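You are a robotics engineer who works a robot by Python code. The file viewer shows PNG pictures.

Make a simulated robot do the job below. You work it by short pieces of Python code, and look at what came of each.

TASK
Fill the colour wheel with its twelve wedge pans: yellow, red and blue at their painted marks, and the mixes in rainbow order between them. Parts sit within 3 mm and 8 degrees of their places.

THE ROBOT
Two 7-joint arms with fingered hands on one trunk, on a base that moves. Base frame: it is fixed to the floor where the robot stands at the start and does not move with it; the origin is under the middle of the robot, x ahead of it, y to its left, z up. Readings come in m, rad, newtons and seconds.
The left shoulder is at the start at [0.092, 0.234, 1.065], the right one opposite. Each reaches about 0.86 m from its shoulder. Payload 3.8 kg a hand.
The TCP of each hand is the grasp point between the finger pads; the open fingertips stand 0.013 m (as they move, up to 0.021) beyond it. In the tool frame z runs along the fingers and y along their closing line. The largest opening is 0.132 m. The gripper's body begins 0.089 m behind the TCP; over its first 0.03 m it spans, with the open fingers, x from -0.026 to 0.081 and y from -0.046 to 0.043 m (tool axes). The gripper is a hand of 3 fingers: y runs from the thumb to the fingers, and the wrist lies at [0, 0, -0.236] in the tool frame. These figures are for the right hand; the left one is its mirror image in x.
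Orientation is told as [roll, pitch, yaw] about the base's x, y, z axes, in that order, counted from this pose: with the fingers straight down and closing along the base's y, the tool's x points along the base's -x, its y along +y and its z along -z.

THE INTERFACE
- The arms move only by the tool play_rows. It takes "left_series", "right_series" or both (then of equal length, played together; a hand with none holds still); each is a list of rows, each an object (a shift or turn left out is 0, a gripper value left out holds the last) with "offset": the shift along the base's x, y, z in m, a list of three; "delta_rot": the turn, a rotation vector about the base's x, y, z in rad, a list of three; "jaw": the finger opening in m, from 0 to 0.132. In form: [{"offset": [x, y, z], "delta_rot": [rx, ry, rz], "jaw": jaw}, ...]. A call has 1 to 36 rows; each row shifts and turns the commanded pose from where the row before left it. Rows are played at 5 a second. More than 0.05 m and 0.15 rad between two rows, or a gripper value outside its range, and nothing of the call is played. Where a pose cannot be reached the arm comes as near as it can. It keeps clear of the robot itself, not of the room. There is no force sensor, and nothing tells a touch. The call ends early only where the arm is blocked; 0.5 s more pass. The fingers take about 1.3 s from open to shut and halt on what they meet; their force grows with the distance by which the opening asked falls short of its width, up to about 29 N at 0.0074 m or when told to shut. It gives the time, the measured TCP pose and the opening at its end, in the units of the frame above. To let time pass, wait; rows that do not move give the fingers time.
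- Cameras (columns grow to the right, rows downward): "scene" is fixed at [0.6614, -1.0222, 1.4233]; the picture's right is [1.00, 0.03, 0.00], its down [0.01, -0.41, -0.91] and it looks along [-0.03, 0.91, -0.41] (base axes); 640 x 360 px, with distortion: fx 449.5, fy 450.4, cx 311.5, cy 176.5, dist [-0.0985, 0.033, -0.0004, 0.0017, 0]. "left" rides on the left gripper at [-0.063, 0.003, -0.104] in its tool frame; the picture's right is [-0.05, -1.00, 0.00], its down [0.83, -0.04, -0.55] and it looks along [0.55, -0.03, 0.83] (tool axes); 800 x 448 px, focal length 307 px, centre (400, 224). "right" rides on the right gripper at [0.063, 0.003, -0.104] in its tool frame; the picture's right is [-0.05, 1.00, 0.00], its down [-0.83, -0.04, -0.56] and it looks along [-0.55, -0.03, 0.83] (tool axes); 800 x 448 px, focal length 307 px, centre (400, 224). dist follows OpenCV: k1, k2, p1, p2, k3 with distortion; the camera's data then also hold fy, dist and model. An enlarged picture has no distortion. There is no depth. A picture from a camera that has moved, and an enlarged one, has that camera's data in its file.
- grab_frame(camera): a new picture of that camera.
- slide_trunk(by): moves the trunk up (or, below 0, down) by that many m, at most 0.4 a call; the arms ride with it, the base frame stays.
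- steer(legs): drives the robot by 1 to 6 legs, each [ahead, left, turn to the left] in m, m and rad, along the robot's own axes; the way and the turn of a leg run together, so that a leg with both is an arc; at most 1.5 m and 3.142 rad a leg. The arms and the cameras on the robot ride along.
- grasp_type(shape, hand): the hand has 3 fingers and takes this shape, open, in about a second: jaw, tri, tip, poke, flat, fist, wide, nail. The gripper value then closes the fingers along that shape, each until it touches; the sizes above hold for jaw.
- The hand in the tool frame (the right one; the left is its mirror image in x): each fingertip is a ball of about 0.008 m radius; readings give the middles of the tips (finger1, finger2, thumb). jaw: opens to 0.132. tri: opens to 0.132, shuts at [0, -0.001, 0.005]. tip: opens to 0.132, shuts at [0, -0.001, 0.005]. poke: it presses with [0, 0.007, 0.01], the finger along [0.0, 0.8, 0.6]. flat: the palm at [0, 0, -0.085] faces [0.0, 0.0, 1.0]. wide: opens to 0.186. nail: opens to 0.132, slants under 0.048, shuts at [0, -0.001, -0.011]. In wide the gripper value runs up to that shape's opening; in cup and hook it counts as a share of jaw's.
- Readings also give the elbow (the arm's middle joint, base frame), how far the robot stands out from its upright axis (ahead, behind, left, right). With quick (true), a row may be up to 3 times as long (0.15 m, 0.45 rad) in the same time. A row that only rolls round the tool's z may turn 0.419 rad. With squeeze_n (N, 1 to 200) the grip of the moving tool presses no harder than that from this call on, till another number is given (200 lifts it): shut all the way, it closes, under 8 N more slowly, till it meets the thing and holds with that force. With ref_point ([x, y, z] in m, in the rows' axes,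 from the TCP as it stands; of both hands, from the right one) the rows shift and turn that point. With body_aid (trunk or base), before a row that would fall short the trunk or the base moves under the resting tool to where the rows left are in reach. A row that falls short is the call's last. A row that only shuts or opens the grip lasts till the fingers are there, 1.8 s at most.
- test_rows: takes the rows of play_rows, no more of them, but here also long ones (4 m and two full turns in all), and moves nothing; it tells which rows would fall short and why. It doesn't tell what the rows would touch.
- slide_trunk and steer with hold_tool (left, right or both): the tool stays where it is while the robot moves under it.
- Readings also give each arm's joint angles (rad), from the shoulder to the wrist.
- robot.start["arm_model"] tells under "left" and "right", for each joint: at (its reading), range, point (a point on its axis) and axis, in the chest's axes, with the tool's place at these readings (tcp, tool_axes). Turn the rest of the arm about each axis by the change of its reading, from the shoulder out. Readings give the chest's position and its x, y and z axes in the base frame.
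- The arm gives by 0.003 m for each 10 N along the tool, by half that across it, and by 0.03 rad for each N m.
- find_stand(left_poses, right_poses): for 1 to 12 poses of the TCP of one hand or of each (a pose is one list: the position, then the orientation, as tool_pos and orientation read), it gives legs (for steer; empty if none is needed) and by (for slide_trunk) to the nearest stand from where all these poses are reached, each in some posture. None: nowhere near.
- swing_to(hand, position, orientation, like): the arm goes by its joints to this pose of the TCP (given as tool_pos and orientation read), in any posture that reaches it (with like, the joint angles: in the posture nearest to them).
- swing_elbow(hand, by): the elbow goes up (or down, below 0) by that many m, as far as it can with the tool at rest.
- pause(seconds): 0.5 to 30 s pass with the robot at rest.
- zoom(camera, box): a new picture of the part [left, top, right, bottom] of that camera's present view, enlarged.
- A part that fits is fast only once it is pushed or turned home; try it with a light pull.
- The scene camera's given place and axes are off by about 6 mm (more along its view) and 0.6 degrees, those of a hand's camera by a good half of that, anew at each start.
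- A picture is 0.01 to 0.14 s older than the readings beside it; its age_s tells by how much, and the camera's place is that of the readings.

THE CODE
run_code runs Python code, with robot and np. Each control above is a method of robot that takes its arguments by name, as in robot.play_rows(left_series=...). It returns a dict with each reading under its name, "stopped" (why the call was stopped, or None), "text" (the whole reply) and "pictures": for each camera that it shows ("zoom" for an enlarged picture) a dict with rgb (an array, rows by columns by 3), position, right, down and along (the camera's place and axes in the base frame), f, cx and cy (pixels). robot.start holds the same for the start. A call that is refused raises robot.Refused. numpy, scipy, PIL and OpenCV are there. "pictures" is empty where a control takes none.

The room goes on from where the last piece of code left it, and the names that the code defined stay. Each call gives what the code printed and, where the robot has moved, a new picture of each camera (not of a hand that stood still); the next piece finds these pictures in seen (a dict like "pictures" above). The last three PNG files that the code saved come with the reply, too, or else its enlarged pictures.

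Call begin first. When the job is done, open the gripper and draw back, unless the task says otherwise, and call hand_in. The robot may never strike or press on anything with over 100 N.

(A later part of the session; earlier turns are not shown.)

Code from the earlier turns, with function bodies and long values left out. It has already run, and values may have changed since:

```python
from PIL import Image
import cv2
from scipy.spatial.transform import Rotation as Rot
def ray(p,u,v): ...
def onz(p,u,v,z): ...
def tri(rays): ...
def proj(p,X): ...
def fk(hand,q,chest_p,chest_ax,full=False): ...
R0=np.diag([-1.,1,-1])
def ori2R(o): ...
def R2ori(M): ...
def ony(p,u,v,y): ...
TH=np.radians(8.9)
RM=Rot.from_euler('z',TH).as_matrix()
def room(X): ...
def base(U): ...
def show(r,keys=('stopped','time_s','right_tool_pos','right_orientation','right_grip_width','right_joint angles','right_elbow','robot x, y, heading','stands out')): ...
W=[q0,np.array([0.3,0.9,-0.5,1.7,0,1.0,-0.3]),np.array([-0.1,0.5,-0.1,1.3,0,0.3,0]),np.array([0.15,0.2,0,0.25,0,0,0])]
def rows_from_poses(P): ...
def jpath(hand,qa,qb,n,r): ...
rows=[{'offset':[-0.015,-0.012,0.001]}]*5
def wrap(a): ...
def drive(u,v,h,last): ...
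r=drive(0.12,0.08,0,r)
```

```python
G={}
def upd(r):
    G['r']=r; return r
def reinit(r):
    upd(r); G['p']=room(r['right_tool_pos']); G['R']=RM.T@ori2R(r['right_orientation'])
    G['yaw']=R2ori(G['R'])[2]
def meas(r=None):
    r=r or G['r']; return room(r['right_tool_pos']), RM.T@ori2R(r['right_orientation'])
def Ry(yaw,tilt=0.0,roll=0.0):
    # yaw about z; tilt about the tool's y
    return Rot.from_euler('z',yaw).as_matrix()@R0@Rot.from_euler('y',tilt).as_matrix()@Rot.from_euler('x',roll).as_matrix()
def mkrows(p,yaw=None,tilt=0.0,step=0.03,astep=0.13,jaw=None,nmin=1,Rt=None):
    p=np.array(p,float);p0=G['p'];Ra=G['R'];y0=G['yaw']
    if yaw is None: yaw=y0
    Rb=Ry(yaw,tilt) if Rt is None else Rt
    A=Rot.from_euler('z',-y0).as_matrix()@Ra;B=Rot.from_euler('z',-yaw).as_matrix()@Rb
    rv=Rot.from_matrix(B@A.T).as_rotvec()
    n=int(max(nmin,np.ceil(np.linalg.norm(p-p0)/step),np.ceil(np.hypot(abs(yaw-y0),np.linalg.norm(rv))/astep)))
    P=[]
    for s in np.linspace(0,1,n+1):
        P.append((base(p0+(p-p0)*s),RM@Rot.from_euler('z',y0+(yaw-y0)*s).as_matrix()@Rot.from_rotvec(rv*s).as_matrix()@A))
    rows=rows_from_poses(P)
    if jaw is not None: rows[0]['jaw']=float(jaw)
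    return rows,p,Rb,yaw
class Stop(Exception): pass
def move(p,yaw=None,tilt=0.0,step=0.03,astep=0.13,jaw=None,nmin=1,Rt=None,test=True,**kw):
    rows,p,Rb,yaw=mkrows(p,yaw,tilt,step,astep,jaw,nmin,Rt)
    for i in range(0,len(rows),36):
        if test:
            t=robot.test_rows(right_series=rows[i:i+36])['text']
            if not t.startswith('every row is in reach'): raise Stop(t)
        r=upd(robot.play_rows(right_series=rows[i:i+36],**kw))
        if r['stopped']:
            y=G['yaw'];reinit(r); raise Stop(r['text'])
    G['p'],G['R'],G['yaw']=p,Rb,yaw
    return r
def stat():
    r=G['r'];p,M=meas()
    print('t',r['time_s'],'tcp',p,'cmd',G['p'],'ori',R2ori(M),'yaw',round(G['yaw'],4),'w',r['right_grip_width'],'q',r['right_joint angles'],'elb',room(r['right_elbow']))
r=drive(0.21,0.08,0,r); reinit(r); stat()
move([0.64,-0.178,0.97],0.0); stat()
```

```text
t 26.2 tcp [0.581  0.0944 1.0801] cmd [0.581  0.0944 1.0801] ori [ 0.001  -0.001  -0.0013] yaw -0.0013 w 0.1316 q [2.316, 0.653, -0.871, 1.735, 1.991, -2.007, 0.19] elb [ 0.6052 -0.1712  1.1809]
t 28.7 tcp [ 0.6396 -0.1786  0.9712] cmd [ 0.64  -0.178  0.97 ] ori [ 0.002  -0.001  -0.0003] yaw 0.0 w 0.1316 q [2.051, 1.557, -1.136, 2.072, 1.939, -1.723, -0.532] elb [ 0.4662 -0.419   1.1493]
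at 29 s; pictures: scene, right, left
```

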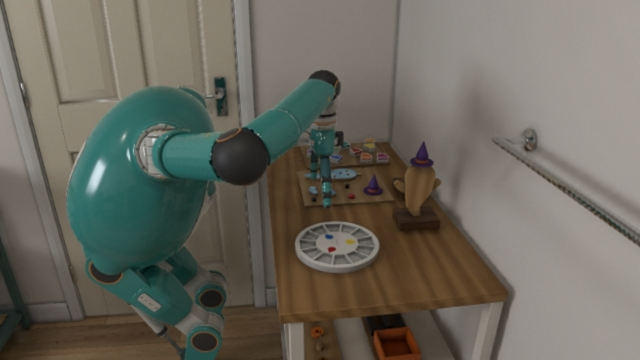

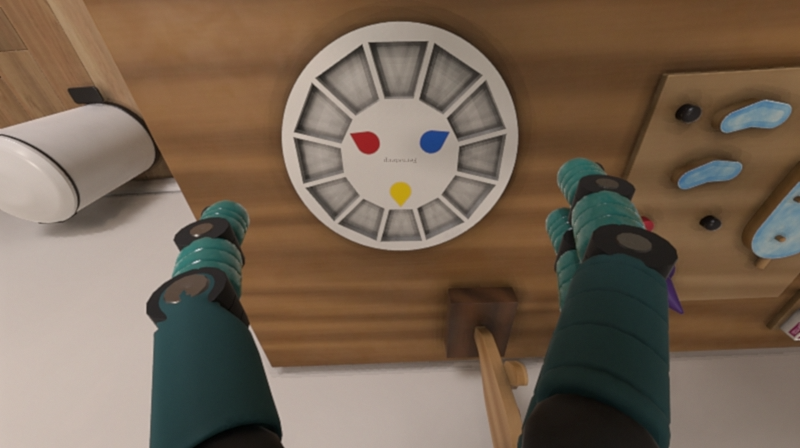

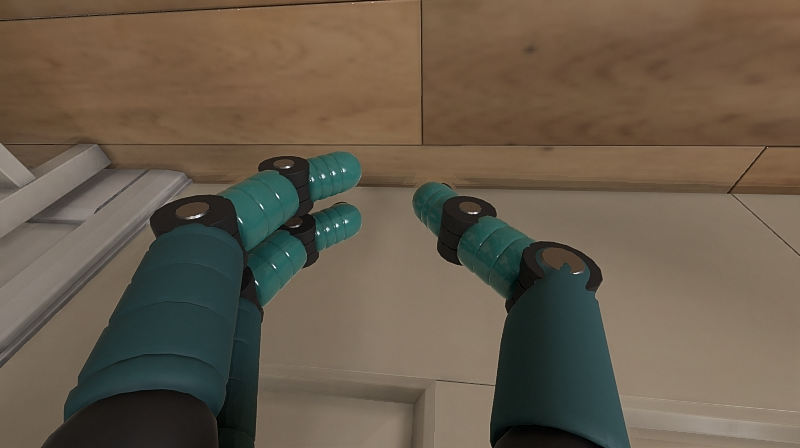

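```python
def cam_room(p):
    q=dict(p)
    for k in('position','right','down','along'): q[k]=room(p[k])
    return q
def snap(box=None,cam='right'):
    r=robot.grab_frame(camera=cam) if box is None else robot.zoom(camera=cam,box=[int(round(b)) for b in box])
    p=cam_room(r['pictures'][cam if box is None else 'zoom'])
    rr=r if 'right_tool_pos' in r else G['r']
    p['tp'],p['tR']=meas(rr); p['cp']=G['p'].copy(); p['cR']=G['R'].copy()
    a,b=fk('right',rr['right_joint angles'],rr['chest position'],rr['chest axes']); p['fp']=room(a);p['fR']=RM.T@b
    return p
def save(p,name): Image.fromarray(p['rgb'] if isinstance(p,dict) else p).save(name)
WC=np.array([0.674,-0.178])
CAL=[]
def calview(z,yaw,off=(0,0),tilt=0):
    move([WC[0]+off[0],WC[1]+off[1],z],yaw,tilt); upd(robot.pause(seconds=0.6))
    f=snap(); ang=np.linspace(0,2*np.pi,24)
    pts=proj(f,np.stack([WC[0]+0.105*np.cos(ang),WC[1]+0.105*np.sin(ang),0*ang+0.817],1))
    box=[max(0,pts[:,0].min()),max(0,pts[:,1].min()),min(800,pts[:,0].max()),min(448,pts[:,1].max())]
    zz=snap(box); CAL.append((f,zz)); stat(); return f,zz
f,zz=calview(0.91,0.0)
print({k:v for k,v in zz.items() if k!='rgb'},zz['rgb'].shape)
print(list(robot.grab_frame(camera='right').keys()))
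save(zz,'a.png')
save(snap([330,20,470,100]),'b.png')
```

```text
t 30.4 tcp [ 0.6734 -0.1782  0.9107] cmd [ 0.674 -0.178  0.91 ] ori [ 0.001  -0.001  -0.0013] yaw 0.0 w 0.1316 q [1.972, 1.497, -1.236, 2.011, 1.81, -1.602, -0.586] elb [ 0.4844 -0.4123  1.1274]
{'position': array([ 0.612 , -0.1774,  1.0138]), 'right': array([0.0525, 0.9986, 0.0004]), 'down': array([ 0.8311, -0.0439,  0.5544]), 'along': array([ 0.5536, -0.0287, -0.8323]), 'f': 528.5, 'cx': 393.1, 'cy': 386.0, 'age_s': 0.032, 'tp': array([ 0.6734, -0.1782,  0.9107]), 'tR': array([[-1.    ,  0.0013,  0.001 ],
       [ 0.0013,  1.    ,  0.001 ],
       [-0.001 ,  0.001 , -1.    ]]), 'cp': array([ 0.674, -0.178,  0.91 ]), 'cR': array([[-1.,  0.,  0.],
       [ 0.,  1.,  0.],
       [ 0.,  0., -1.]]), 'fp': array([ 0.6741, -0.18  ,  0.9101]), 'fR': array([[-1.    ,  0.0028, -0.0007],
       [ 0.0028,  1.    , -0.0009],
       [ 0.0006, -0.0009, -0.9999]])} (448, 800, 3)
['stopped', 'text', 'taken', 'pictures']
at 30 s; pictures: scene, right, a.png, b.png
```

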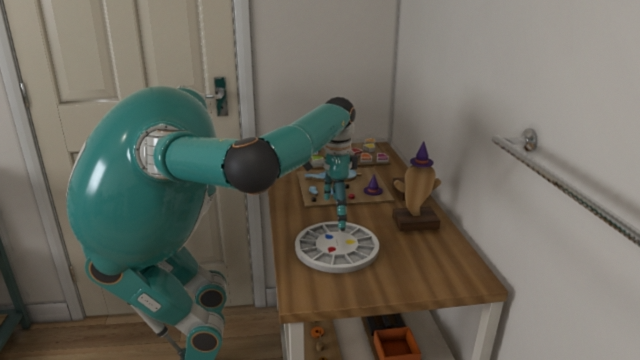

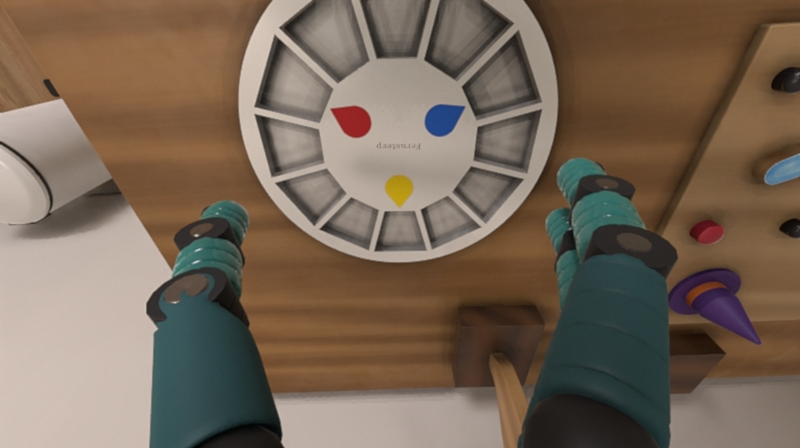

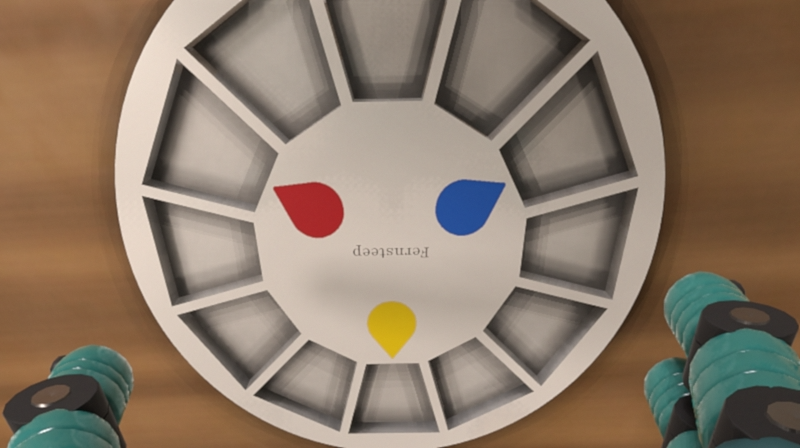

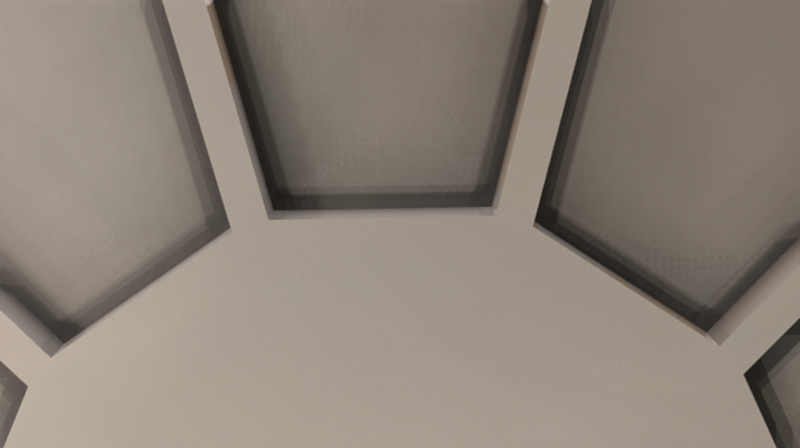

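```python
def offv(yaw,a,b=0): return (a*np.cos(yaw)-b*np.sin(yaw),a*np.sin(yaw)+b*np.cos(yaw))
for z,yaw,a,b in [(0.91,0,-0.04,0),(0.91,0.8,-0.03,0.01),(0.88,1.6,-0.03,0),(0.95,2.2,-0.02,0),(0.96,1.2,-0.03,0.03),(0.87,0,-0.03,0),(0.91,-0.8,-0.03,-0.02),(0.88,-1.6,-0.02,0),(0.93,-2.4,-0.02,0),(0.90,-3.14,-0.02,0),(0.97,-1.6,-0.03,0),(0.97,-0.3,-0.06,0)]:
    f,zz=calview(z,yaw,offv(yaw,a,b))
ims=[cv2.resize(c[1]['rgb'],(400,224),interpolation=cv2.INTER_AREA) for c in CAL[1:]]
save(np.vstack([np.hstack(ims[i*3:i*3+3]) for i in range(4)]),'a.png')
```

```text
t 31.8 tcp [ 0.6337 -0.1786  0.9091] cmd [ 0.634 -0.178  0.91 ] ori [ 0.001  -0.001  -0.0013] yaw 0 w 0.1316 q [1.958, 1.576, -1.208, 2.164, 1.838, -1.583, -0.511] elb [ 0.4647 -0.4235  1.1334]
t 34.1 tcp [ 0.6452 -0.1933  0.9091] cmd [ 0.6459 -0.1926  0.91  ] ori [0.002  0.001  0.8017] yaw 0.8 w 0.1316 q [1.915, 1.588, -1.178, 2.112, 1.829, -1.595, -1.382] elb [ 0.4582 -0.4278  1.1315]
t 36.5 tcp [ 0.6751 -0.2078  0.8801] cmd [ 0.6749 -0.208   0.88  ] ori [-0.001  -0.003   1.6027] yaw 1.6 w 0.1316 q [1.834, 1.552, -1.19, 2.014, 1.752, -1.546, -2.269] elb [ 0.469  -0.4265  1.1152]
t 38.7 tcp [ 0.685  -0.1928  0.9478] cmd [ 0.6858 -0.1942  0.95  ] ori [-0.004   0.      2.2007] yaw 2.2 w 0.1316 q [1.953, 1.492, -1.112, 1.922, 1.84, -1.717, -2.85] elb [ 0.486  -0.4118  1.1326]
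t 41.3 tcp [ 0.6357 -0.1947  0.9588] cmd [ 0.6352 -0.1951  0.96  ] ori [-0.003   0.003   1.2067] yaw 1.2 w 0.1316 q [2.035, 1.613, -1.159, 2.1, 1.925, -1.693, -1.78] elb [ 0.4525 -0.4268  1.1486]
t 44.5 tcp [ 0.6447 -0.1789  0.8699] cmd [ 0.644 -0.178  0.87 ] ori [-0.002   0.003  -0.0013] yaw 0 w 0.1316 q [1.923, 1.546, -1.304, 2.154, 1.754, -1.492, -0.52] elb [ 0.4706 -0.4229  1.1252]
t 47.0 tcp [ 0.6391 -0.1712  0.9094] cmd [ 0.6388 -0.1704  0.91  ] ori [-0.005   0.003  -0.7973] yaw -0.8 w 0.1316 q [1.997, 1.546, -1.253, 2.149, 1.838, -1.574, 0.297] elb [ 0.4746 -0.4165  1.1376]
t 49.4 tcp [ 0.6745 -0.1594  0.8777] cmd [ 0.6746 -0.158   0.88  ] ori [-0.003  -0.001  -1.5993] yaw -1.6 w 0.1316 q [1.986, 1.443, -1.34, 2.033, 1.766, -1.511, 1.066] elb [ 0.4992 -0.4003  1.1281]
t 51.7 tcp [ 0.6872 -0.1663  0.9285] cmd [ 0.6887 -0.1645  0.93  ] ori [-0.004   0.005  -2.4013] yaw -2.4 w 0.1316 q [2.094, 1.447, -1.337, 1.943, 1.85, -1.599, 1.805] elb [ 0.498  -0.3973  1.1458]
t 53.8 tcp [ 0.6938 -0.1795  0.8977] cmd [ 0.694 -0.178  0.9  ] ori [-0.002  -0.004  -3.1413] yaw -3.14 w 0.1316 q [2.079, 1.464, -1.415, 1.941, 1.812, -1.525, 2.503] elb [ 0.4958 -0.3978  1.1424]
t 57.2 tcp [ 0.6744 -0.1491  0.9683] cmd [ 0.6749 -0.148   0.97  ] ori [-0.001  -0.002  -1.6023] yaw -1.6 w 0.1316 q [2.159, 1.421, -1.276, 1.946, 1.913, -1.693, 1.073] elb [ 0.5017 -0.3862  1.1595]
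t 60.2 tcp [ 0.6152 -0.1596  0.9686] cmd [ 0.6167 -0.1603  0.97  ] ori [ 0.002  -0.002  -0.3023] yaw -0.3 w 0.1316 q [2.054, 1.546, -1.103, 2.164, 1.969, -1.717, -0.122] elb [ 0.4692 -0.4174  1.1518]
at 60 s; pictures: scene, right, a.png
```

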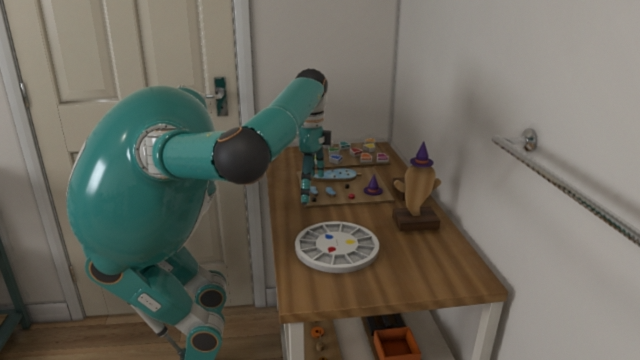

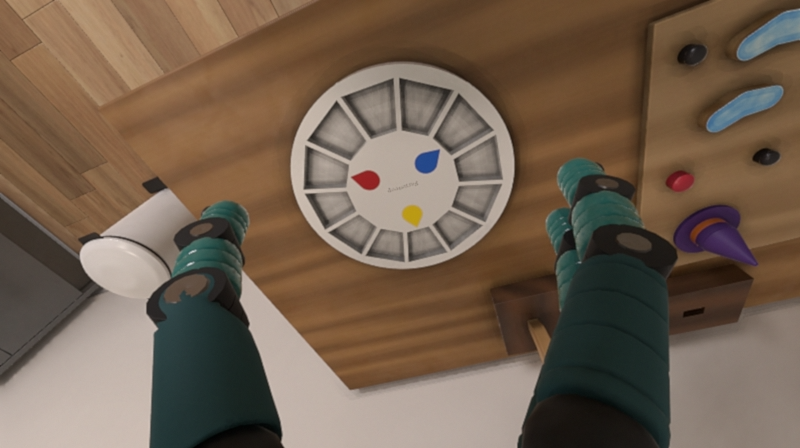

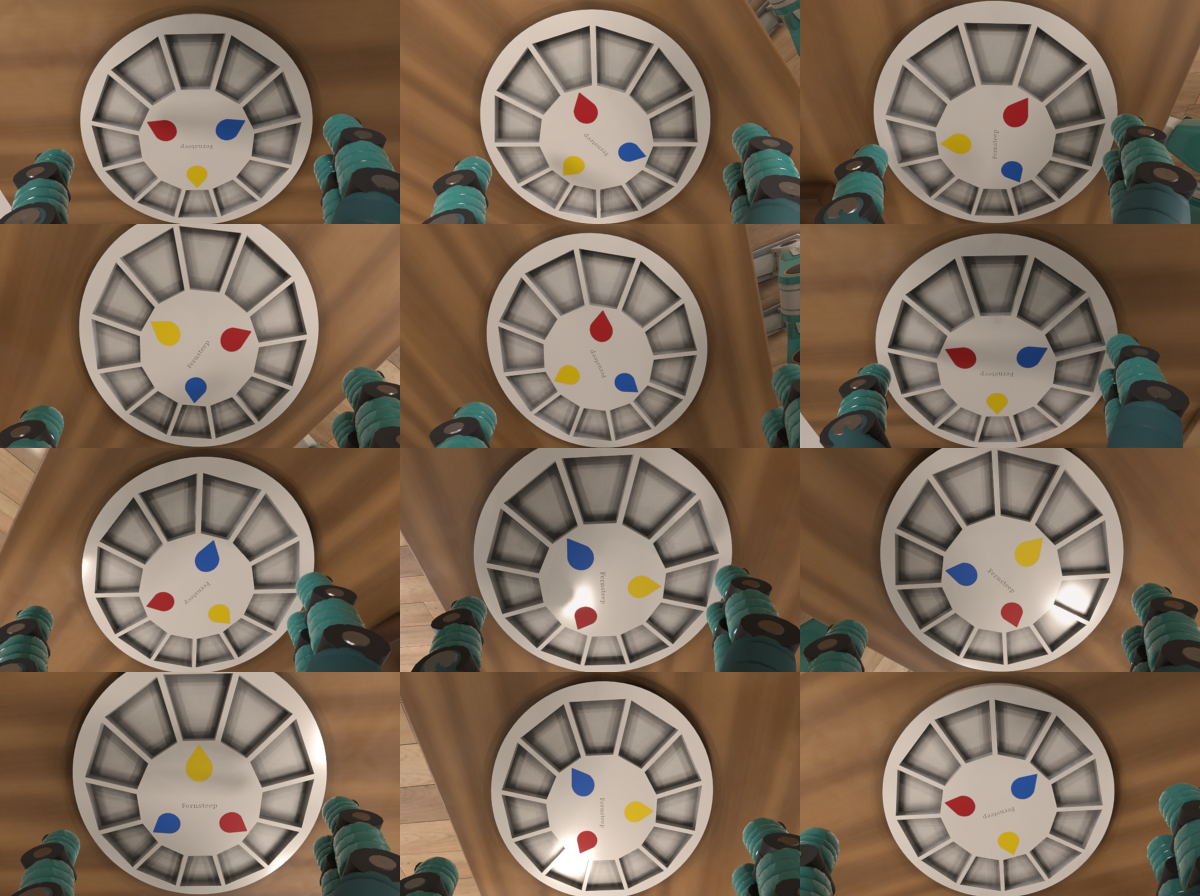

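```python
def rectify(p,c,z,half,res=0.00025):
    n=int(2*half/res); g=(np.arange(n)-n/2)*res
    # picture: up = +u, left = +v
    U,V=np.meshgrid(c[0]-g,c[1]-g,indexing='ij')
    px=proj(p,np.stack([U.ravel(),V.ravel(),np.full(U.size,z)],1)).reshape(n,n,2).astype(np.float32)
    return cv2.remap(p['rgb'],px[...,0],px[...,1],cv2.INTER_LINEAR)
a=rectify(CAL[1][1],WC,0.817,0.11);b=rectify(CAL[10][1],WC,0.817,0.11)
save(np.hstack([a,b]),'a.png'); print(a.shape)
```

```text
(880, 880, 3)
at 60 s; pictures: a.png
```

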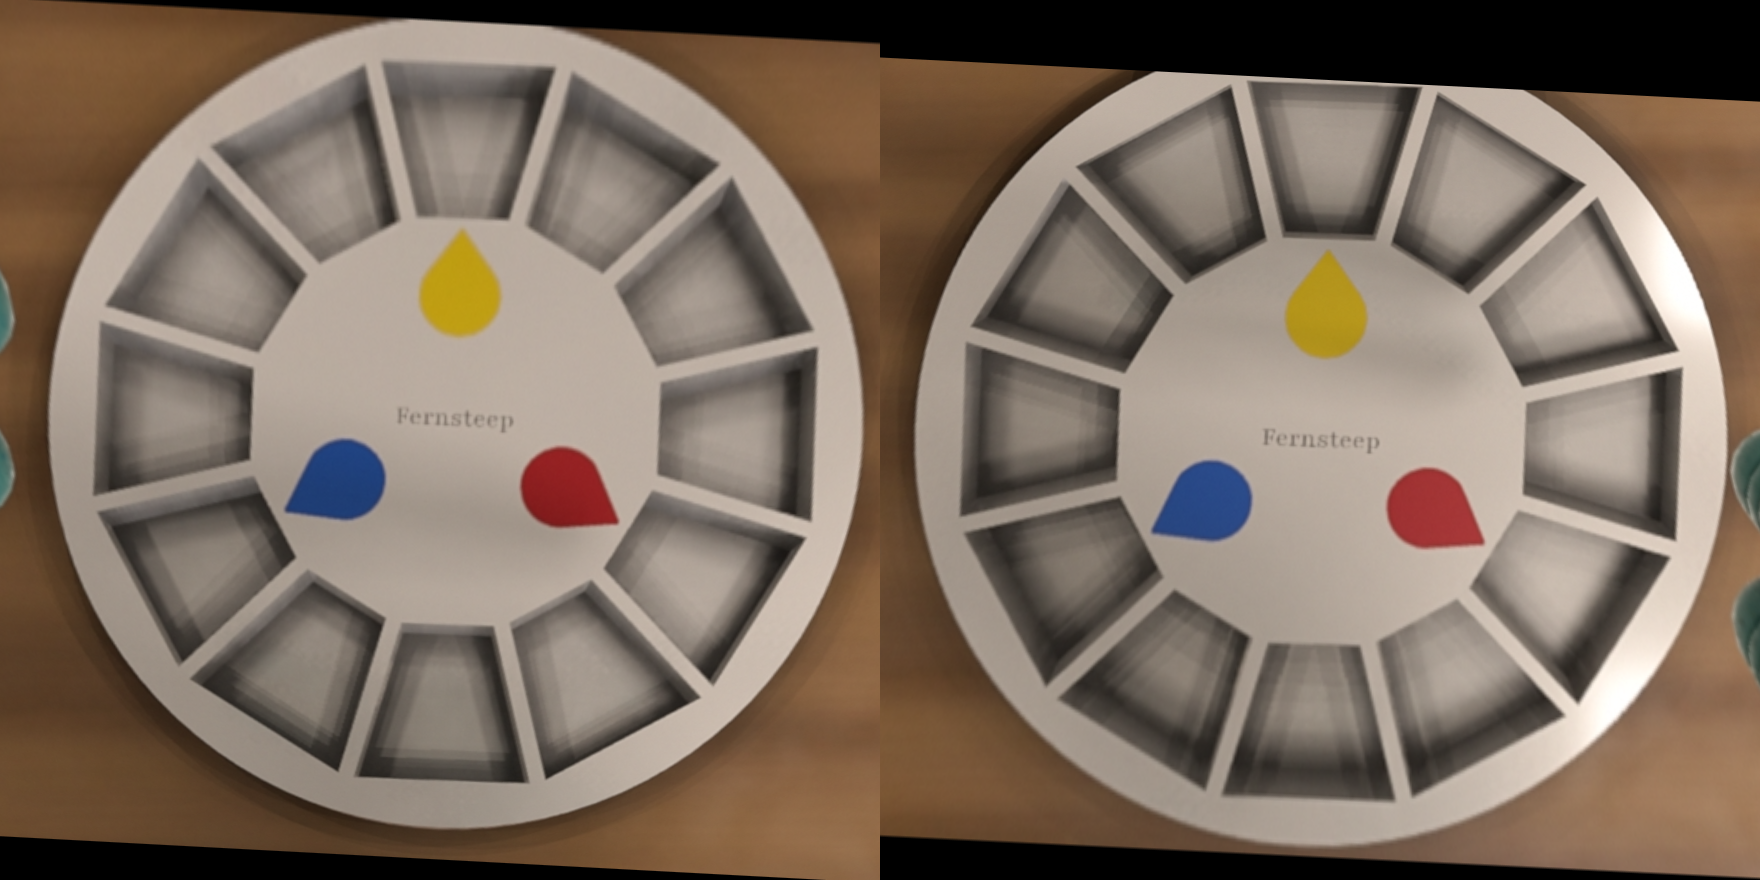

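```python
from scipy.optimize import least_squares
from scipy.ndimage import map_coordinates, gaussian_filter
def Rz(a): c,s=np.cos(a),np.sin(a); return np.array([[c,-s,0],[s,c,0],[0,0,1.]])
def camR(p):
    M=np.stack([p['right'],p['down'],p['along']],1); u,_,vt=np.linalg.svd(M); return u@vt
def projc(p,Xc): return np.stack([p['f']*Xc[:,0]/Xc[:,2]+p['cx'],p['f']*Xc[:,1]/Xc[:,2]+p['cy']],1)
T15=np.tan(np.pi/12);C15=np.cos(np.pi/12)
def pocket(sh):
    ri,ro,t=sh[:3]; wi=ri*T15-t/2/C15; wo=ro*T15-t/2/C15
    return np.array([[ri,-wi,0],[ro,-wo,0],[ro,wo,0],[ri,wi,0]])
def wheel_pts(sh,n=7,skip=()):
    # points, and normals pointing from the bright top into the darker side
    P=[];N=[];K=[];c=pocket(sh)
    for k in range(12):
        M=Rz(k*np.pi/6)
        for e in range(4):
            a,b=c[e],c[(e+1)%4];d=(b-a)/np.linalg.norm(b-a);nn=np.array([-d[1],d[0],0])
            for s in np.linspace(0.15,0.85,n):
                P.append(M@(a+(b-a)*s));N.append(M@nn);K.append(k)
    return np.array(P),np.array(N),np.array(K)
def find_edges(gray,px,nrm,rad,minjump=3.0,valid=None):
    t=np.arange(-rad,rad+0.01,0.25)
    tan=np.stack([-nrm[:,1],nrm[:,0]],1)
    prof=0
    for o in(-1.5,0,1.5):
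        xy=px[:,None,:]+t[None,:,None]*nrm[:,None,:]+o*tan[:,None,:]
        prof=prof+map_coordinates(gray,[xy[...,1],xy[...,0]],order=1,mode='nearest')/3
    g=-(prof[:,4:]-prof[:,:-4]); tt=t[2:-2]
    out=np.zeros(len(px));ok=np.zeros(len(px),bool);H,Wd=gray.shape
    for i in range(len(px)):
        if not(rad+2<px[i,0]<Wd-rad-3 and rad+2<px[i,1]<H-rad-3): continue
        gi=g[i];m=gi.max()
        if m<minjump: continue
        pk=[j for j in range(1,len(gi)-1) if gi[j]>=gi[j-1] and gi[j]>gi[j+1] and gi[j]>max(minjump,0.35*m)]
        if not pk: continue
        j=pk[0];lo=max(0,j-4);hi=min(len(gi),j+5);w=np.clip(gi[lo:hi]-0.5*gi[j],0,None)
        out[i]=(w*tt[lo:hi]).sum()/w.sum();ok[i]=True
    if valid is not None:
        xi=np.clip(px[:,0].round().astype(int),0,Wd-1);yi=np.clip(px[:,1].round().astype(int),0,H-1);ok&=valid[yi,xi]
    return px+out[:,None]*nrm,ok
def img_normals(p,Rc,tc,P,N):
    Tn=np.cross(N,[0,0,1.])
    a=projc(p,P@Rc.T+tc);b=projc(p,(P+1e-4*Tn)@Rc.T+tc);c=projc(p,(P+1e-4*N)@Rc.T+tc)
    d=b-a;d/=np.linalg.norm(d,axis=1)[:,None];n=np.stack([-d[:,1],d[:,0]],1);n*=np.sign(((c-a)*n).sum(1))[:,None]
    return a,n
def grayof(p): return gaussian_filter(p['rgb'].astype(float).mean(2),0.6)
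def drops(p,z=0.817):
    im=rectify(p,WC,z,0.06,0.0005);hsv=cv2.cvtColor(im,cv2.COLOR_RGB2HSV);out=[]
    for lo,hi in[(20,35),(100,120),(170,185)]:
        h=hsv[...,0].astype(int);h=np.where(h<6,h+180,h)
        m=(h>=lo)&(h<=hi)&(hsv[...,1]>70);ii,jj=np.nonzero(m)
        out.append([WC[0]-(np.median(ii)-120)*0.0005,WC[1]-(np.median(jj)-120)*0.0005])
    return np.array(out)
SH=np.array([0.051,0.0897,0.004])
FIT=[]
for f,zz in CAL:
    d=drops(zz);c=d.mean(0);Rw=Rz(np.radians(-2.1));C=camR(zz)
    Rc=C.T@Rw;tc=C.T@(np.array([c[0],c[1],0.817])-zz['position']);g=grayof(zz)
    P,N,K=wheel_pts(SH)
    for rad in(7,5,3,3):
        a,n=img_normals(zz,Rc,tc,P,N);e,ok=find_edges(g,a,n,rad)
        def res(x): return ((projc(zz,P[ok]@(Rot.from_rotvec(x[:3]).as_matrix()@Rc).T+tc+x[3:])-e[ok])*n[ok]).sum(1)
        s=least_squares(res,np.zeros(6),loss='cauchy',f_scale=0.5,x_scale=[.01]*3+[.001]*3)
        Rc=Rot.from_rotvec(s.x[:3]).as_matrix()@Rc;tc=tc+s.x[3:]
    FIT.append([Rc,tc,e,n,ok]); print(c,ok.sum(),np.median(np.abs(s.fun)).round(3),zz['position']+C@tc,Rot.from_matrix(C@Rc).as_euler('xyz',degrees=True))
```

```text
[ 0.6803 -0.1822] 313 0.16 [ 0.6811 -0.1822  0.8156] [-0.087   0.2726 -2.119 ]
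[ 0.6787 -0.1818] 334 0.129 [ 0.6787 -0.1817  0.8171] [-0.1731  0.2361 -2.156 ]
[ 0.6792 -0.1793] 336 0.158 [ 0.6795 -0.1792  0.8166] [-0.2614 -0.0105 -2.1515]
[ 0.6777 -0.1768] 336 0.176 [ 0.678  -0.1762  0.8158] [-0.209  -0.0705 -2.1658]
[ 0.6748 -0.1768] 336 0.173 [ 0.6752 -0.1773  0.8181] [-0.0385 -0.2303 -2.2143]
[ 0.6777 -0.1772] 336 0.152 [ 0.6776 -0.1772  0.8175] [-0.2595 -0.1043 -2.1972]
[ 0.679  -0.1812] 333 0.16 [ 0.6795 -0.1811  0.8164] [-0.0396  0.2564 -2.1108]
[ 0.6768 -0.1828] 335 0.145 [ 0.6769 -0.1826  0.8173] [ 0.0229  0.2821 -2.0755]
[ 0.6753 -0.1828] 336 0.17 [ 0.6757 -0.1831  0.8162] [ 0.2573  0.179  -2.1413]
[ 0.6723 -0.1808] 330 0.161 [ 0.6729 -0.1808  0.8173] [ 0.2805 -0.1258 -2.1845]
[ 0.6733 -0.1783] 329 0.173 [ 0.6735 -0.1783  0.8166] [ 0.21   -0.2806 -2.071 ]
[ 0.6745 -0.1845] 324 0.162 [ 0.6749 -0.1838  0.8185] [ 0.2425  0.0667 -2.1928]
[ 0.6783 -0.1817] 336 0.132 [ 0.6779 -0.1813  0.8182] [-0.0648  0.2128 -2.1661]
at 60 s; pictures: none, as the robot has not moved
```

```python
def resall(x):
    sh=[x[0],0.0897,x[1]];P,N,K=wheel_pts(sh);o=[]
    for i,((f,zz),(Rc,tc,e,n,ok)) in enumerate(zip(CAL,FIT)):
        y=x[2+6*i:8+6*i]
        o.append(((projc(zz,P[ok]@(Rot.from_rotvec(y[:3]).as_matrix()@Rc).T+tc+y[3:])-e[ok])*n[ok]).sum(1))
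    return np.concatenate(o)
x0=np.r_[0.051,0.004,np.zeros(6*len(CAL))]
s=least_squares(resall,x0,loss='cauchy',f_scale=0.3,x_scale=np.r_[.001,.001,np.tile([.01]*3+[.001]*3,len(CAL))])
print(s.x[:2]*1000,np.median(np.abs(s.fun)))
SH0=np.array([s.x[0],0.0897,s.x[1]])
PO=[(Rot.from_rotvec(s.x[2+6*i:5+6*i]).as_matrix()@F[0],F[1]+s.x[5+6*i:8+6*i]) for i,F in enumerate(FIT)]
# nominal mount
mp=np.mean([zz['tR'].T@(zz['position']-zz['tp']) for f,zz in CAL],0);mR=Rot.from_matrix([zz['tR'].T@camR(zz) for f,zz in CAL]).mean().as_matrix()
print(mp,np.std([zz['tR'].T@(zz['position']-zz['tp']) for f,zz in CAL],0)); print(mR)
HE={}
for key in['t','c','f','cam']:
    def tool(zz):
        if key=='cam':
            Rt=camR(zz)@mR.T; return zz['position']-Rt@mp,Rt
        return zz[key+'p'],zz[key+'R']
    def rh(x,full=False):
        cp=mp+x[:3];cR=Rot.from_rotvec(x[3:6]).as_matrix()@mR;o=[]
        for (f,zz),(Rc,tc) in zip(CAL,PO):
            tp,tR=tool(zz)
            w=tp+tR@(cp+cR@(tc*x[10]));Rw=tR@cR@Rc
            o.append(np.r_[(w-x[6:9])*1000,Rot.from_matrix(Rw@Rz(-x[9])).as_rotvec()*300])
        return np.array(o) if full else np.concatenate(o+[[x[2]*1000/3*0.5]])
    s2=least_squares(rh,np.r_[np.zeros(6),0.676,-0.18,0.817,-0.037,1.0],x_scale=[.001]*3+[.01]*3+[.001]*3+[.01,.01])
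    HE[key]=s2.x;print(key,s2.x[:3]*1000,np.degrees(s2.x[3:6]),s2.x[6:9],np.degrees(s2.x[9]),s2.x[10],'rms',rh(s2.x,True).std(0))
```

```text
[50.899   4.1527] 0.06591606560447211
[ 0.0633  0.0028 -0.1053] [0.0009 0.0009 0.0008]
[[-0.0516 -0.8305 -0.5546]
 [ 0.9987 -0.0426 -0.0291]
 [ 0.0006 -0.5554  0.8316]]
t [5.8142 0.8921 0.0994] [-0.1256 -0.2187 -0.1071] [ 0.6767 -0.1796  0.8128] -2.0414863428876284 1.0219999967928441 rms [0.4615 0.463  0.5211 0.342  0.3665 0.1691]
c [ 5.812   0.4201 -0.    ] [-0.0422 -0.2125 -0.52  ] [ 0.6772 -0.1791  0.8129] -1.644902065647063 1.0275451497251757 rms [0.5014 0.3802 0.6219 0.593  0.5708 0.7196]
f [ 5.6335  2.3151 -0.1205] [-0.1822 -0.2099  0.5995] [ 0.6768 -0.1797  0.8136] -2.7346265218437886 1.0210564420023207 rms [0.3715 0.3597 0.6143 0.1792 0.2224 0.3309]
cam [6.174  2.5967 0.179 ] [-0.1208 -0.214   0.9616] [ 0.6765 -0.1802  0.8117] -3.1101234317088826 1.0268109801514542 rms [0.4403 0.5337 0.4875 0.2057 0.2528 0.2288]
at 60 s; pictures: none, as the robot has not moved
```

```python
WC=np.array([0.677,-0.1795])
def calview2(yaw,tilt,roll,dist,px=400,py=140):
    Rt=Ry(yaw,tilt,roll);d=np.array([(px-400)/306.7,(py-224)/306.7,1]);d/=np.linalg.norm(d)
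    p=np.array([WC[0],WC[1],0.815])-Rt@(mp+mR@d*dist)
    print('->',p); assert p[2]>0.885 and p[0]<0.76
    move(p,yaw,Rt=Rt); upd(robot.pause(seconds=0.6))
    f=snap(); ang=np.linspace(0,2*np.pi,24)
    pts=proj(f,np.stack([WC[0]+0.105*np.cos(ang),WC[1]+0.105*np.sin(ang),0*ang+0.817],1))
    box=[max(0,pts[:,0].min()),max(0,pts[:,1].min()),min(800,pts[:,0].max()),min(448,pts[:,1].max())]
    zz=snap(box); CAL.append((f,zz))
for a in [(0,0,0,0.28,560,80),(0,0,0,0.28,240,90),(0,0,0,0.27,400,290),(0,-0.4,0,0.26,400,130),(0,0.4,0,0.24,400,240),(0,0,0.4,0.24,400,140),(0,0,-0.4,0.24,400,140),(-1.57,0.0,0.4,0.24,400,140),(-1.57,0.4,0,0.24,400,200),(1.57,0.0,-0.4,0.24,400,140),(1.57,-0.3,0,0.25,400,120),(0,0,0,0.33,400,140)]:
    try: calview2(*a)
    except (Stop,AssertionError) as e: print('skip',a,str(e)[:200])
stat();print(len(CAL))
ims=[cv2.resize(c[1]['rgb'],(400,224),interpolation=cv2.INTER_AREA) for c in CAL[13:]];ims+=[ims[0]*0]*(12-len(ims))
save(np.vstack([np.hstack(ims[i*3:i*3+3]) for i in range(4)]),'a.png')
```

```text
-> [ 0.6963 -0.2996  0.9602]
-> [ 0.7021 -0.0593  0.9583]
-> [ 0.5467 -0.1722  0.8977]
-> [ 0.6106 -0.1783  0.943 ]
-> [ 0.6372 -0.1748  0.9264]
-> [ 0.6645 -0.1307  0.9273]
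-> [ 0.6645 -0.226   0.9283]
-> [ 0.7258 -0.167   0.9273]
-> [ 0.6804 -0.1704  0.9319]
-> [ 0.7235 -0.192   0.9283]
-> [ 0.6763 -0.2211  0.9447]
-> [ 0.6361 -0.1767  1.0228]
t 95.4 tcp [ 0.6337 -0.1778  1.0201] cmd [ 0.6361 -0.1767  1.0228] ori [ 0.001  -0.002  -0.0033] yaw 0 w 0.1316 q [2.239, 1.55, -1.203, 2.007, 2.033, -1.808, -0.532] elb [ 0.4654 -0.4107  1.1761]
25
at 95 s; pictures: scene, right, a.png
```

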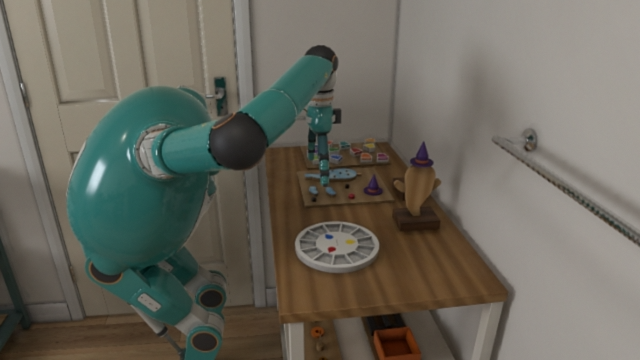

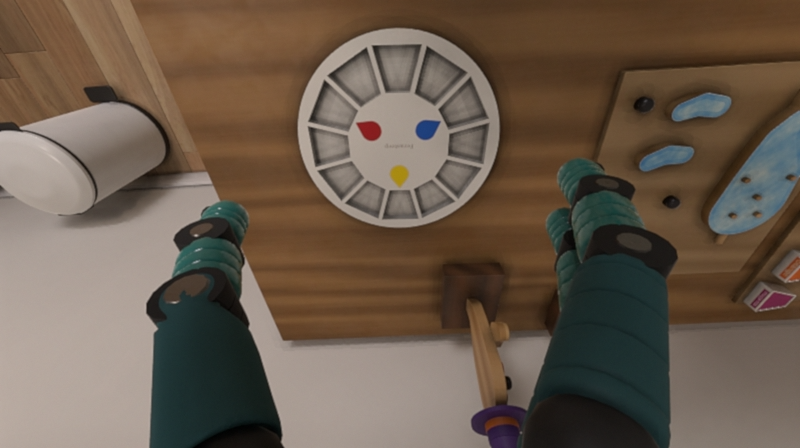

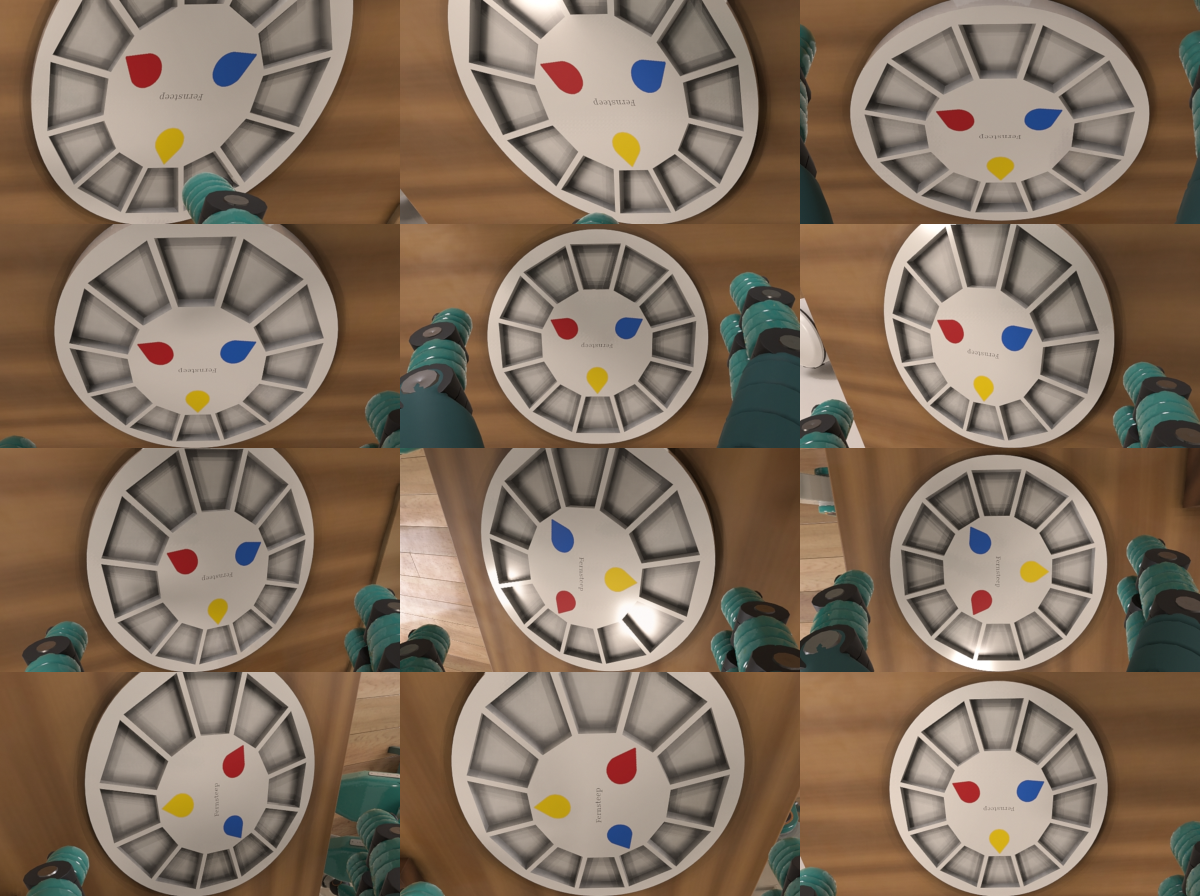

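```python
def fit_wheel(zz,sh,Rc,tc,rads=(7,5,3,3),valid=None,skip=()):
    g=grayof(zz);P,N,K=wheel_pts(sh)
    for rad in rads:
        a,n=img_normals(zz,Rc,tc,P,N);e,ok=find_edges(g,a,n,rad,valid=valid);ok&=~np.isin(K,skip)
        def res(x): return ((projc(zz,P[ok]@(Rot.from_rotvec(x[:3]).as_matrix()@Rc).T+tc+x[3:])-e[ok])*n[ok]).sum(1)
        s=least_squares(res,np.zeros(6),loss='cauchy',f_scale=0.5 if rad>3 else 0.3,x_scale=[.01]*3+[.001]*3)
        Rc=Rot.from_rotvec(s.x[:3]).as_matrix()@Rc;tc=tc+s.x[3:]
    return Rc,tc,ok.sum(),np.median(np.abs(s.fun))
PO=[]
for f,zz in CAL:
    c=drops(zz).mean(0);C=camR(zz)
    Rc,tc,n,e=fit_wheel(zz,SH0,C.T@Rz(np.radians(-2.1)),C.T@(np.array([c[0],c[1],0.817])-zz['position']));PO.append((Rc,tc));print(n,round(e,2),end='; ')
print()
mp=np.mean([zz['tR'].T@(zz['position']-zz['tp']) for f,zz in CAL],0);mR=Rot.from_matrix([zz['tR'].T@camR(zz) for f,zz in CAL]).mean().as_matrix()
def tool(zz,key):
    if key=='cam':
        Rt=camR(zz)@mR.T; return zz['position']-Rt@mp,Rt
    if key=='avg':
        a=tool(zz,'cam');b=tool(zz,'t');return (a[0]+b[0])/2,Rot.from_matrix([a[1],b[1]]).mean().as_matrix()
    return zz[key+'p'],zz[key+'R']
for key in['t','c','f','cam','avg']:
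    def rh(x,full=False):
        cp=mp+x[:3];cR=Rot.from_rotvec(x[3:6]).as_matrix()@mR;o=[]
        for (f,zz),(Rc,tc) in zip(CAL,PO):
            tp,tR=tool(zz,key)
            # tool pose by vision
            Rt=Rz(x[9])@Rc.T@cR.T; pt=x[6:9]-Rt@(cp+cR@(tc*x[10]))
            o.append(np.r_[(tp-pt)*1000,Rot.from_matrix(tR@Rt.T).as_rotvec()*600])
        return np.array(o) if full else np.concatenate(o)
    s2=least_squares(rh,np.r_[np.zeros(6),0.676,-0.18,0.817,-0.037,1.0],x_scale=[.001]*3+[.01]*3+[.001]*3+[.01,.01])
    HE[key]=s2.x;print(key,s2.x[:3]*1000,np.degrees(s2.x[3:6]),s2.x[6:9],np.degrees(s2.x[9]),s2.x[10],'rms',rh(s2.x,True).std(0))
    if key in('c','avg'): print(np.round(rh(s2.x,True),1))
```

```text
313 0.08; 334 0.06; 336 0.05; 336 0.07; 336 0.07; 336 0.06; 333 0.07; 335 0.06; 336 0.08; 330 0.07; 328 0.07; 324 0.06; 336 0.05; 261 0.1; 279 0.1; 336 0.1; 336 0.1; 336 0.06; 329 0.06; 328 0.05; 319 0.08; 335 0.09; 329 0.06; 321 0.09; 336 0.06; 
t [ 5.8226  1.407  -3.2317] [-0.1392 -0.2141  0.2695] [ 0.6766 -0.1797  0.8155] -2.4103486801323735 1.0232740970981948 rms [0.4193 0.6041 0.5591 0.6757 0.6087 0.4201]
c [ 5.7732  2.0475 -3.2143] [-0.0571 -0.2031  0.3419] [ 0.6776 -0.179   0.8163] -2.4687105033958385 1.0265696690695163 rms [0.8828 0.568  0.7629 1.1517 1.1701 1.5881]
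[[-0.8  0.9 -1.2 -0.9 -0.1  0.8]
 [-0.7  0.1 -0.5 -1.  -0.1  0.7]
 [-0.5  0.6 -0.9 -2.2 -2.5 -0.9]
 [-1.6 -0.1 -0.8 -1.7  0.2 -2.1]
 [-0.3 -1.2 -0.2 -0.8  0.8 -0.7]
 [-1.2 -0.4 -1.   1.1  0.6 -3.6]
 [-0.2  0.3 -1.3  1.4 -2.2 -0.1]
 [-0.3 -0.3 -0.7  0.5 -1.2 -1.3]
 [-0.4  0.3  0.3  0.1 -1.2 -0.7]
 [ 0.3 -0.1  0.2 -2.3 -0.3  0.6]
 [-0.4 -0.   0.6  0.6 -2.5  0.7]
 [-0.6 -0.2  0.8  1.2 -0.3  1.5]
 [ 0.6 -0.7 -0.5 -0.4  0.8  1.7]
 [ 0.9  0.7 -0.6  1.8 -1.   0.7]
 [-2.1  0.4 -0.3  0.3 -0.8  0.7]
 [ 0.3 -0.7  1.1  1.  -0.3  0.7]
 [ 0.1 -0.2  0.5 -0.3 -3.  -2. ]
 [ 0.2 -0.9  1.  -0.7 -1.4  1.6]
 [ 1.  -0.4  0.6 -1.8  1.6  0. ]
 [ 0.7 -0.4  0.2 -0.5 -1.1 -2. ]
 [ 0.2  1.   1.6  0.8 -2.  -3.6]
 [ 0.8 -0.   0.6  1.3  0.6  1.5]
 [ 1.3  0.6 -0.  -0.6  0.1  1.3]
 [ 1.3  0.9 -0.3 -0.5 -0.3  1.6]
 [ 1.3 -0.1  0.6 -1.5  0.5  1.9]]
f [ 5.8068  1.747  -2.1811] [-0.1546 -0.1955  0.3591] [ 0.6769 -0.1797  0.8146] -2.50736884717123 1.023846450457226 rms [0.4051 0.3772 0.5933 0.4842 0.6069 0.6559]
cam [ 5.6682  1.3169 -2.9567] [-0.1392 -0.2141  0.2771] [ 0.6766 -0.1799  0.8157] -2.4181036388304937 1.0214747436425289 rms [0.5604 0.5875 0.6479 0.4491 0.5341 0.538 ]
avg [ 5.7454  1.362  -3.0942] [-0.1392 -0.2141  0.2733] [ 0.6766 -0.1798  0.8156] -2.41422547725026 1.0223744198797395 rms [0.3528 0.4217 0.3781 0.4719 0.45   0.298 ]
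[[ 0.3 -0.  -0.   0.6 -0.2  0.2]
 [-0.5 -0.4  0.3  0.1 -0.4 -0.1]
 [-0.1 -0.4 -0.2 -0.6 -0.7  0.1]
 [ 0.2  0.5  0.2  0.2  0.7 -0.3]
 [-0.1  0.  -0.1  0.4 -0.1 -0.5]
 [-0.1  0.3 -0.4 -0.3  0.   0. ]
 [ 0.5 -0.2  0.3  1.1 -0.1 -0.2]
 [ 0.1 -0.   0.5 -0.1  0.8  0.6]
 [ 0.3 -0.  -0.2 -0.2  0.1 -0.1]
 [-0.4 -0.3  0.3  0.5 -1.  -0.3]
 [ 0.4 -0.1 -0.   0.8 -0.3  0.4]
 [-0.4 -0.8  0.7 -0.  -0.7 -0.1]
 [-0.4  0.4  0.1  0.6 -0.7  0.1]
 [ 0.4  0.2  0.3  0.5 -0.8 -0.3]
 [-0.3 -0.1 -0.5 -0.8 -0.4  0. ]
 [-0.2  0.1 -0.1  0.1 -0.2 -0.1]
 [-0.5 -0.5  0.5 -0.   0.2 -0.5]
 [-0.8 -0.4  0.1  0.1 -0.6 -0.2]
 [ 0.3  1.1  0.4  0.3  0.1  0.6]
 [ 0.4  0.9 -0.7 -0.2  0.1  0.3]
 [-0.   0.4 -0.6  0.8  0.  -0.2]
 [ 0.1  0.   0.3  0.1  0.1 -0.3]
 [ 0.1 -0.5 -0.1 -0.5 -0.6  0.5]
 [ 0.4 -0.1 -0.6 -0.6 -0.6  0.1]
 [ 0.2 -0.  -0.4 -0.5 -0.7  0. ]]
at 95 s; pictures: none, as the robot has not moved
```

```python
x=HE['avg'];CP=mp+x[:3];CR=Rot.from_rotvec(x[3:6]).as_matrix()@mR;SH=SH0*x[10];WP=x[6:9].copy();WA=x[9]
print(CP,SH*1000,pocket(SH)*1000)
def fix(p):
    # corrected camera pose from the averaged readings
    q=dict(p);tp,tR=tool(p,'avg');q['ap'],q['aR']=tp,tR
    q['position']=tp+tR@CP;M=tR@CR;q['right'],q['down'],q['along']=M.T;q['raw']=p
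    return q
def drive2(u,v,h):
    h0=G['r']['robot x, y, heading'][2];y0=G['yaw']
    r=drive(u,v,h,G['r'])
    if r['stopped']: print('STOPPED',r['text'])
    reinit(r);yy=y0+wrap(r['robot x, y, heading'][2]-h0);G['yaw']=yy+wrap(G['yaw']-yy)
    return r
move([0.636,-0.177,0.99],0)
r=drive2(0.21,0.13,55); stat(); print(room(r['robot x, y, heading'][:2]+[0]),r['stands out'])
```

```text
[ 0.069   0.0043 -0.108 ] [52.0379 91.707   4.2456] [[ 52.0379 -11.7458   0.    ]
 [ 91.707  -22.3751   0.    ]
 [ 91.707   22.3751   0.    ]
 [ 52.0379  11.7458   0.    ]]
t 99.8 tcp [0.6591 0.3385 0.9876] cmd [0.6591 0.3385 0.9876] ori [ 0.001  -0.001   0.9787] yaw 0.9787 w 0.1316 q [2.21, 1.574, -1.265, 2.068, 1.99, -1.719, -0.536] elb [0.7583 0.0639 1.1672]
[0.2065 0.1275 0.    ] [0.474, 0.28, 0.36, 0.565]
at 100 s; pictures: scene, right, left
```

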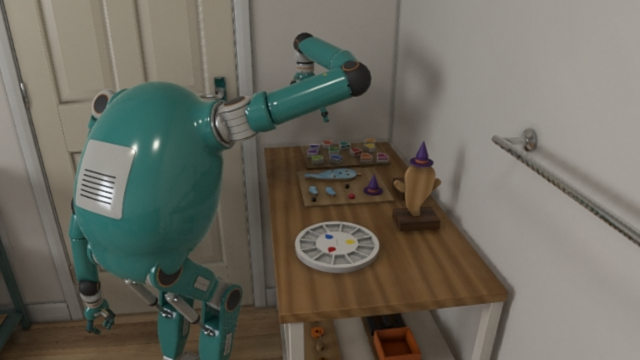

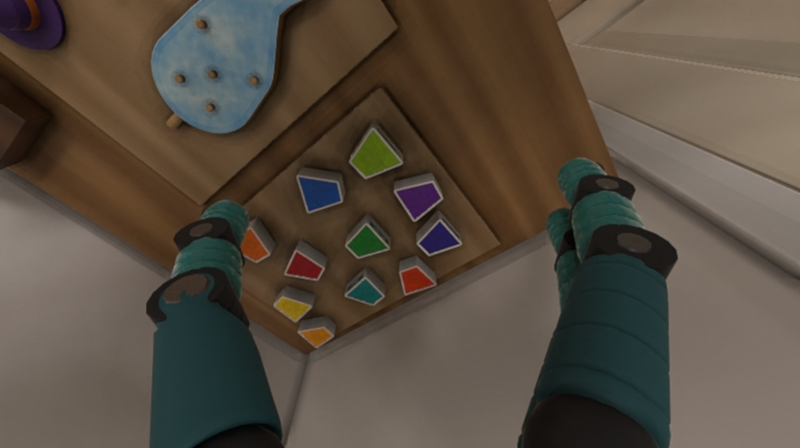

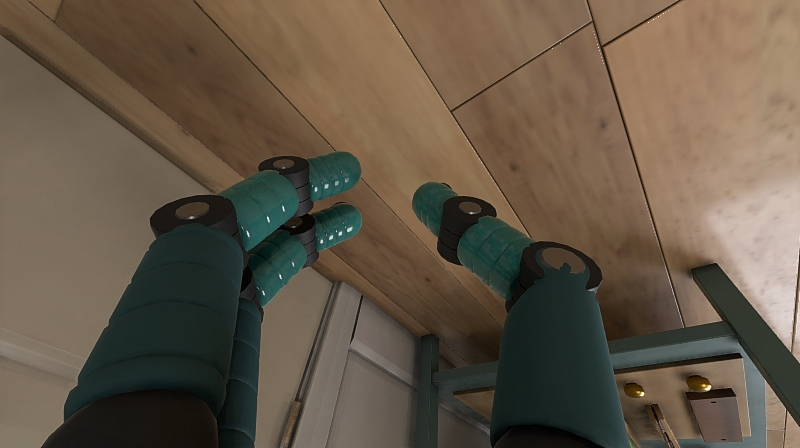

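```python
SV=[]
def boxof(f,pts3,pad=0):
    pts=proj(f,pts3);return [max(0,pts[:,0].min()-pad),max(0,pts[:,1].min()-pad),min(800,pts[:,0].max()+pad),min(448,pts[:,1].max()+pad)]
BP=np.array([[0.66,0.31,0.83],[0.96,0.31,0.83],[0.96,0.54,0.83],[0.66,0.54,0.83]])
def survey(p,yaw):
    move(p,yaw);upd(robot.pause(seconds=0.6));f=fix(snap());zz=fix(snap(boxof(f,BP)));SV.append((f,zz));stat();return f,zz
survey([0.76,0.40,0.96],0.0)
survey([0.80,0.37,0.95],np.pi/2)
survey([0.68,0.40,0.91],0.0)
save(np.hstack([rectify(s[0],[0.81,0.43],0.828,0.17,0.0005) for s in SV[:2]]),'a.png')
save(SV[2][1],'b.png')
```

```text
t 102.3 tcp [0.7606 0.3976 0.9601] cmd [0.76 0.4  0.96] ori [-0.007  -0.002   0.0007] yaw 0.0 w 0.1316 q [2.154, 1.449, -1.381, 1.646, 1.848, -1.691, 0.101] elb [0.7603 0.1068 1.1537]
t 106.0 tcp [0.7998 0.3701 0.9496] cmd [0.8  0.37 0.95] ori [-0.001  -0.001   1.5707] yaw 1.5708 w 0.1316 q [2.042, 1.532, -1.302, 1.623, 1.813, -1.693, -1.583] elb [0.7687 0.0747 1.1432]
t 109.5 tcp [0.6792 0.4018 0.9088] cmd [0.68 0.4  0.91] ori [-0.004  -0.001   0.0017] yaw 0.0 w 0.1316 q [2.084, 1.412, -1.377, 1.923, 1.817, -1.56, 0.386] elb [0.7651 0.1161 1.1425]
at 110 s; pictures: scene, right, a.png, b.png
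```

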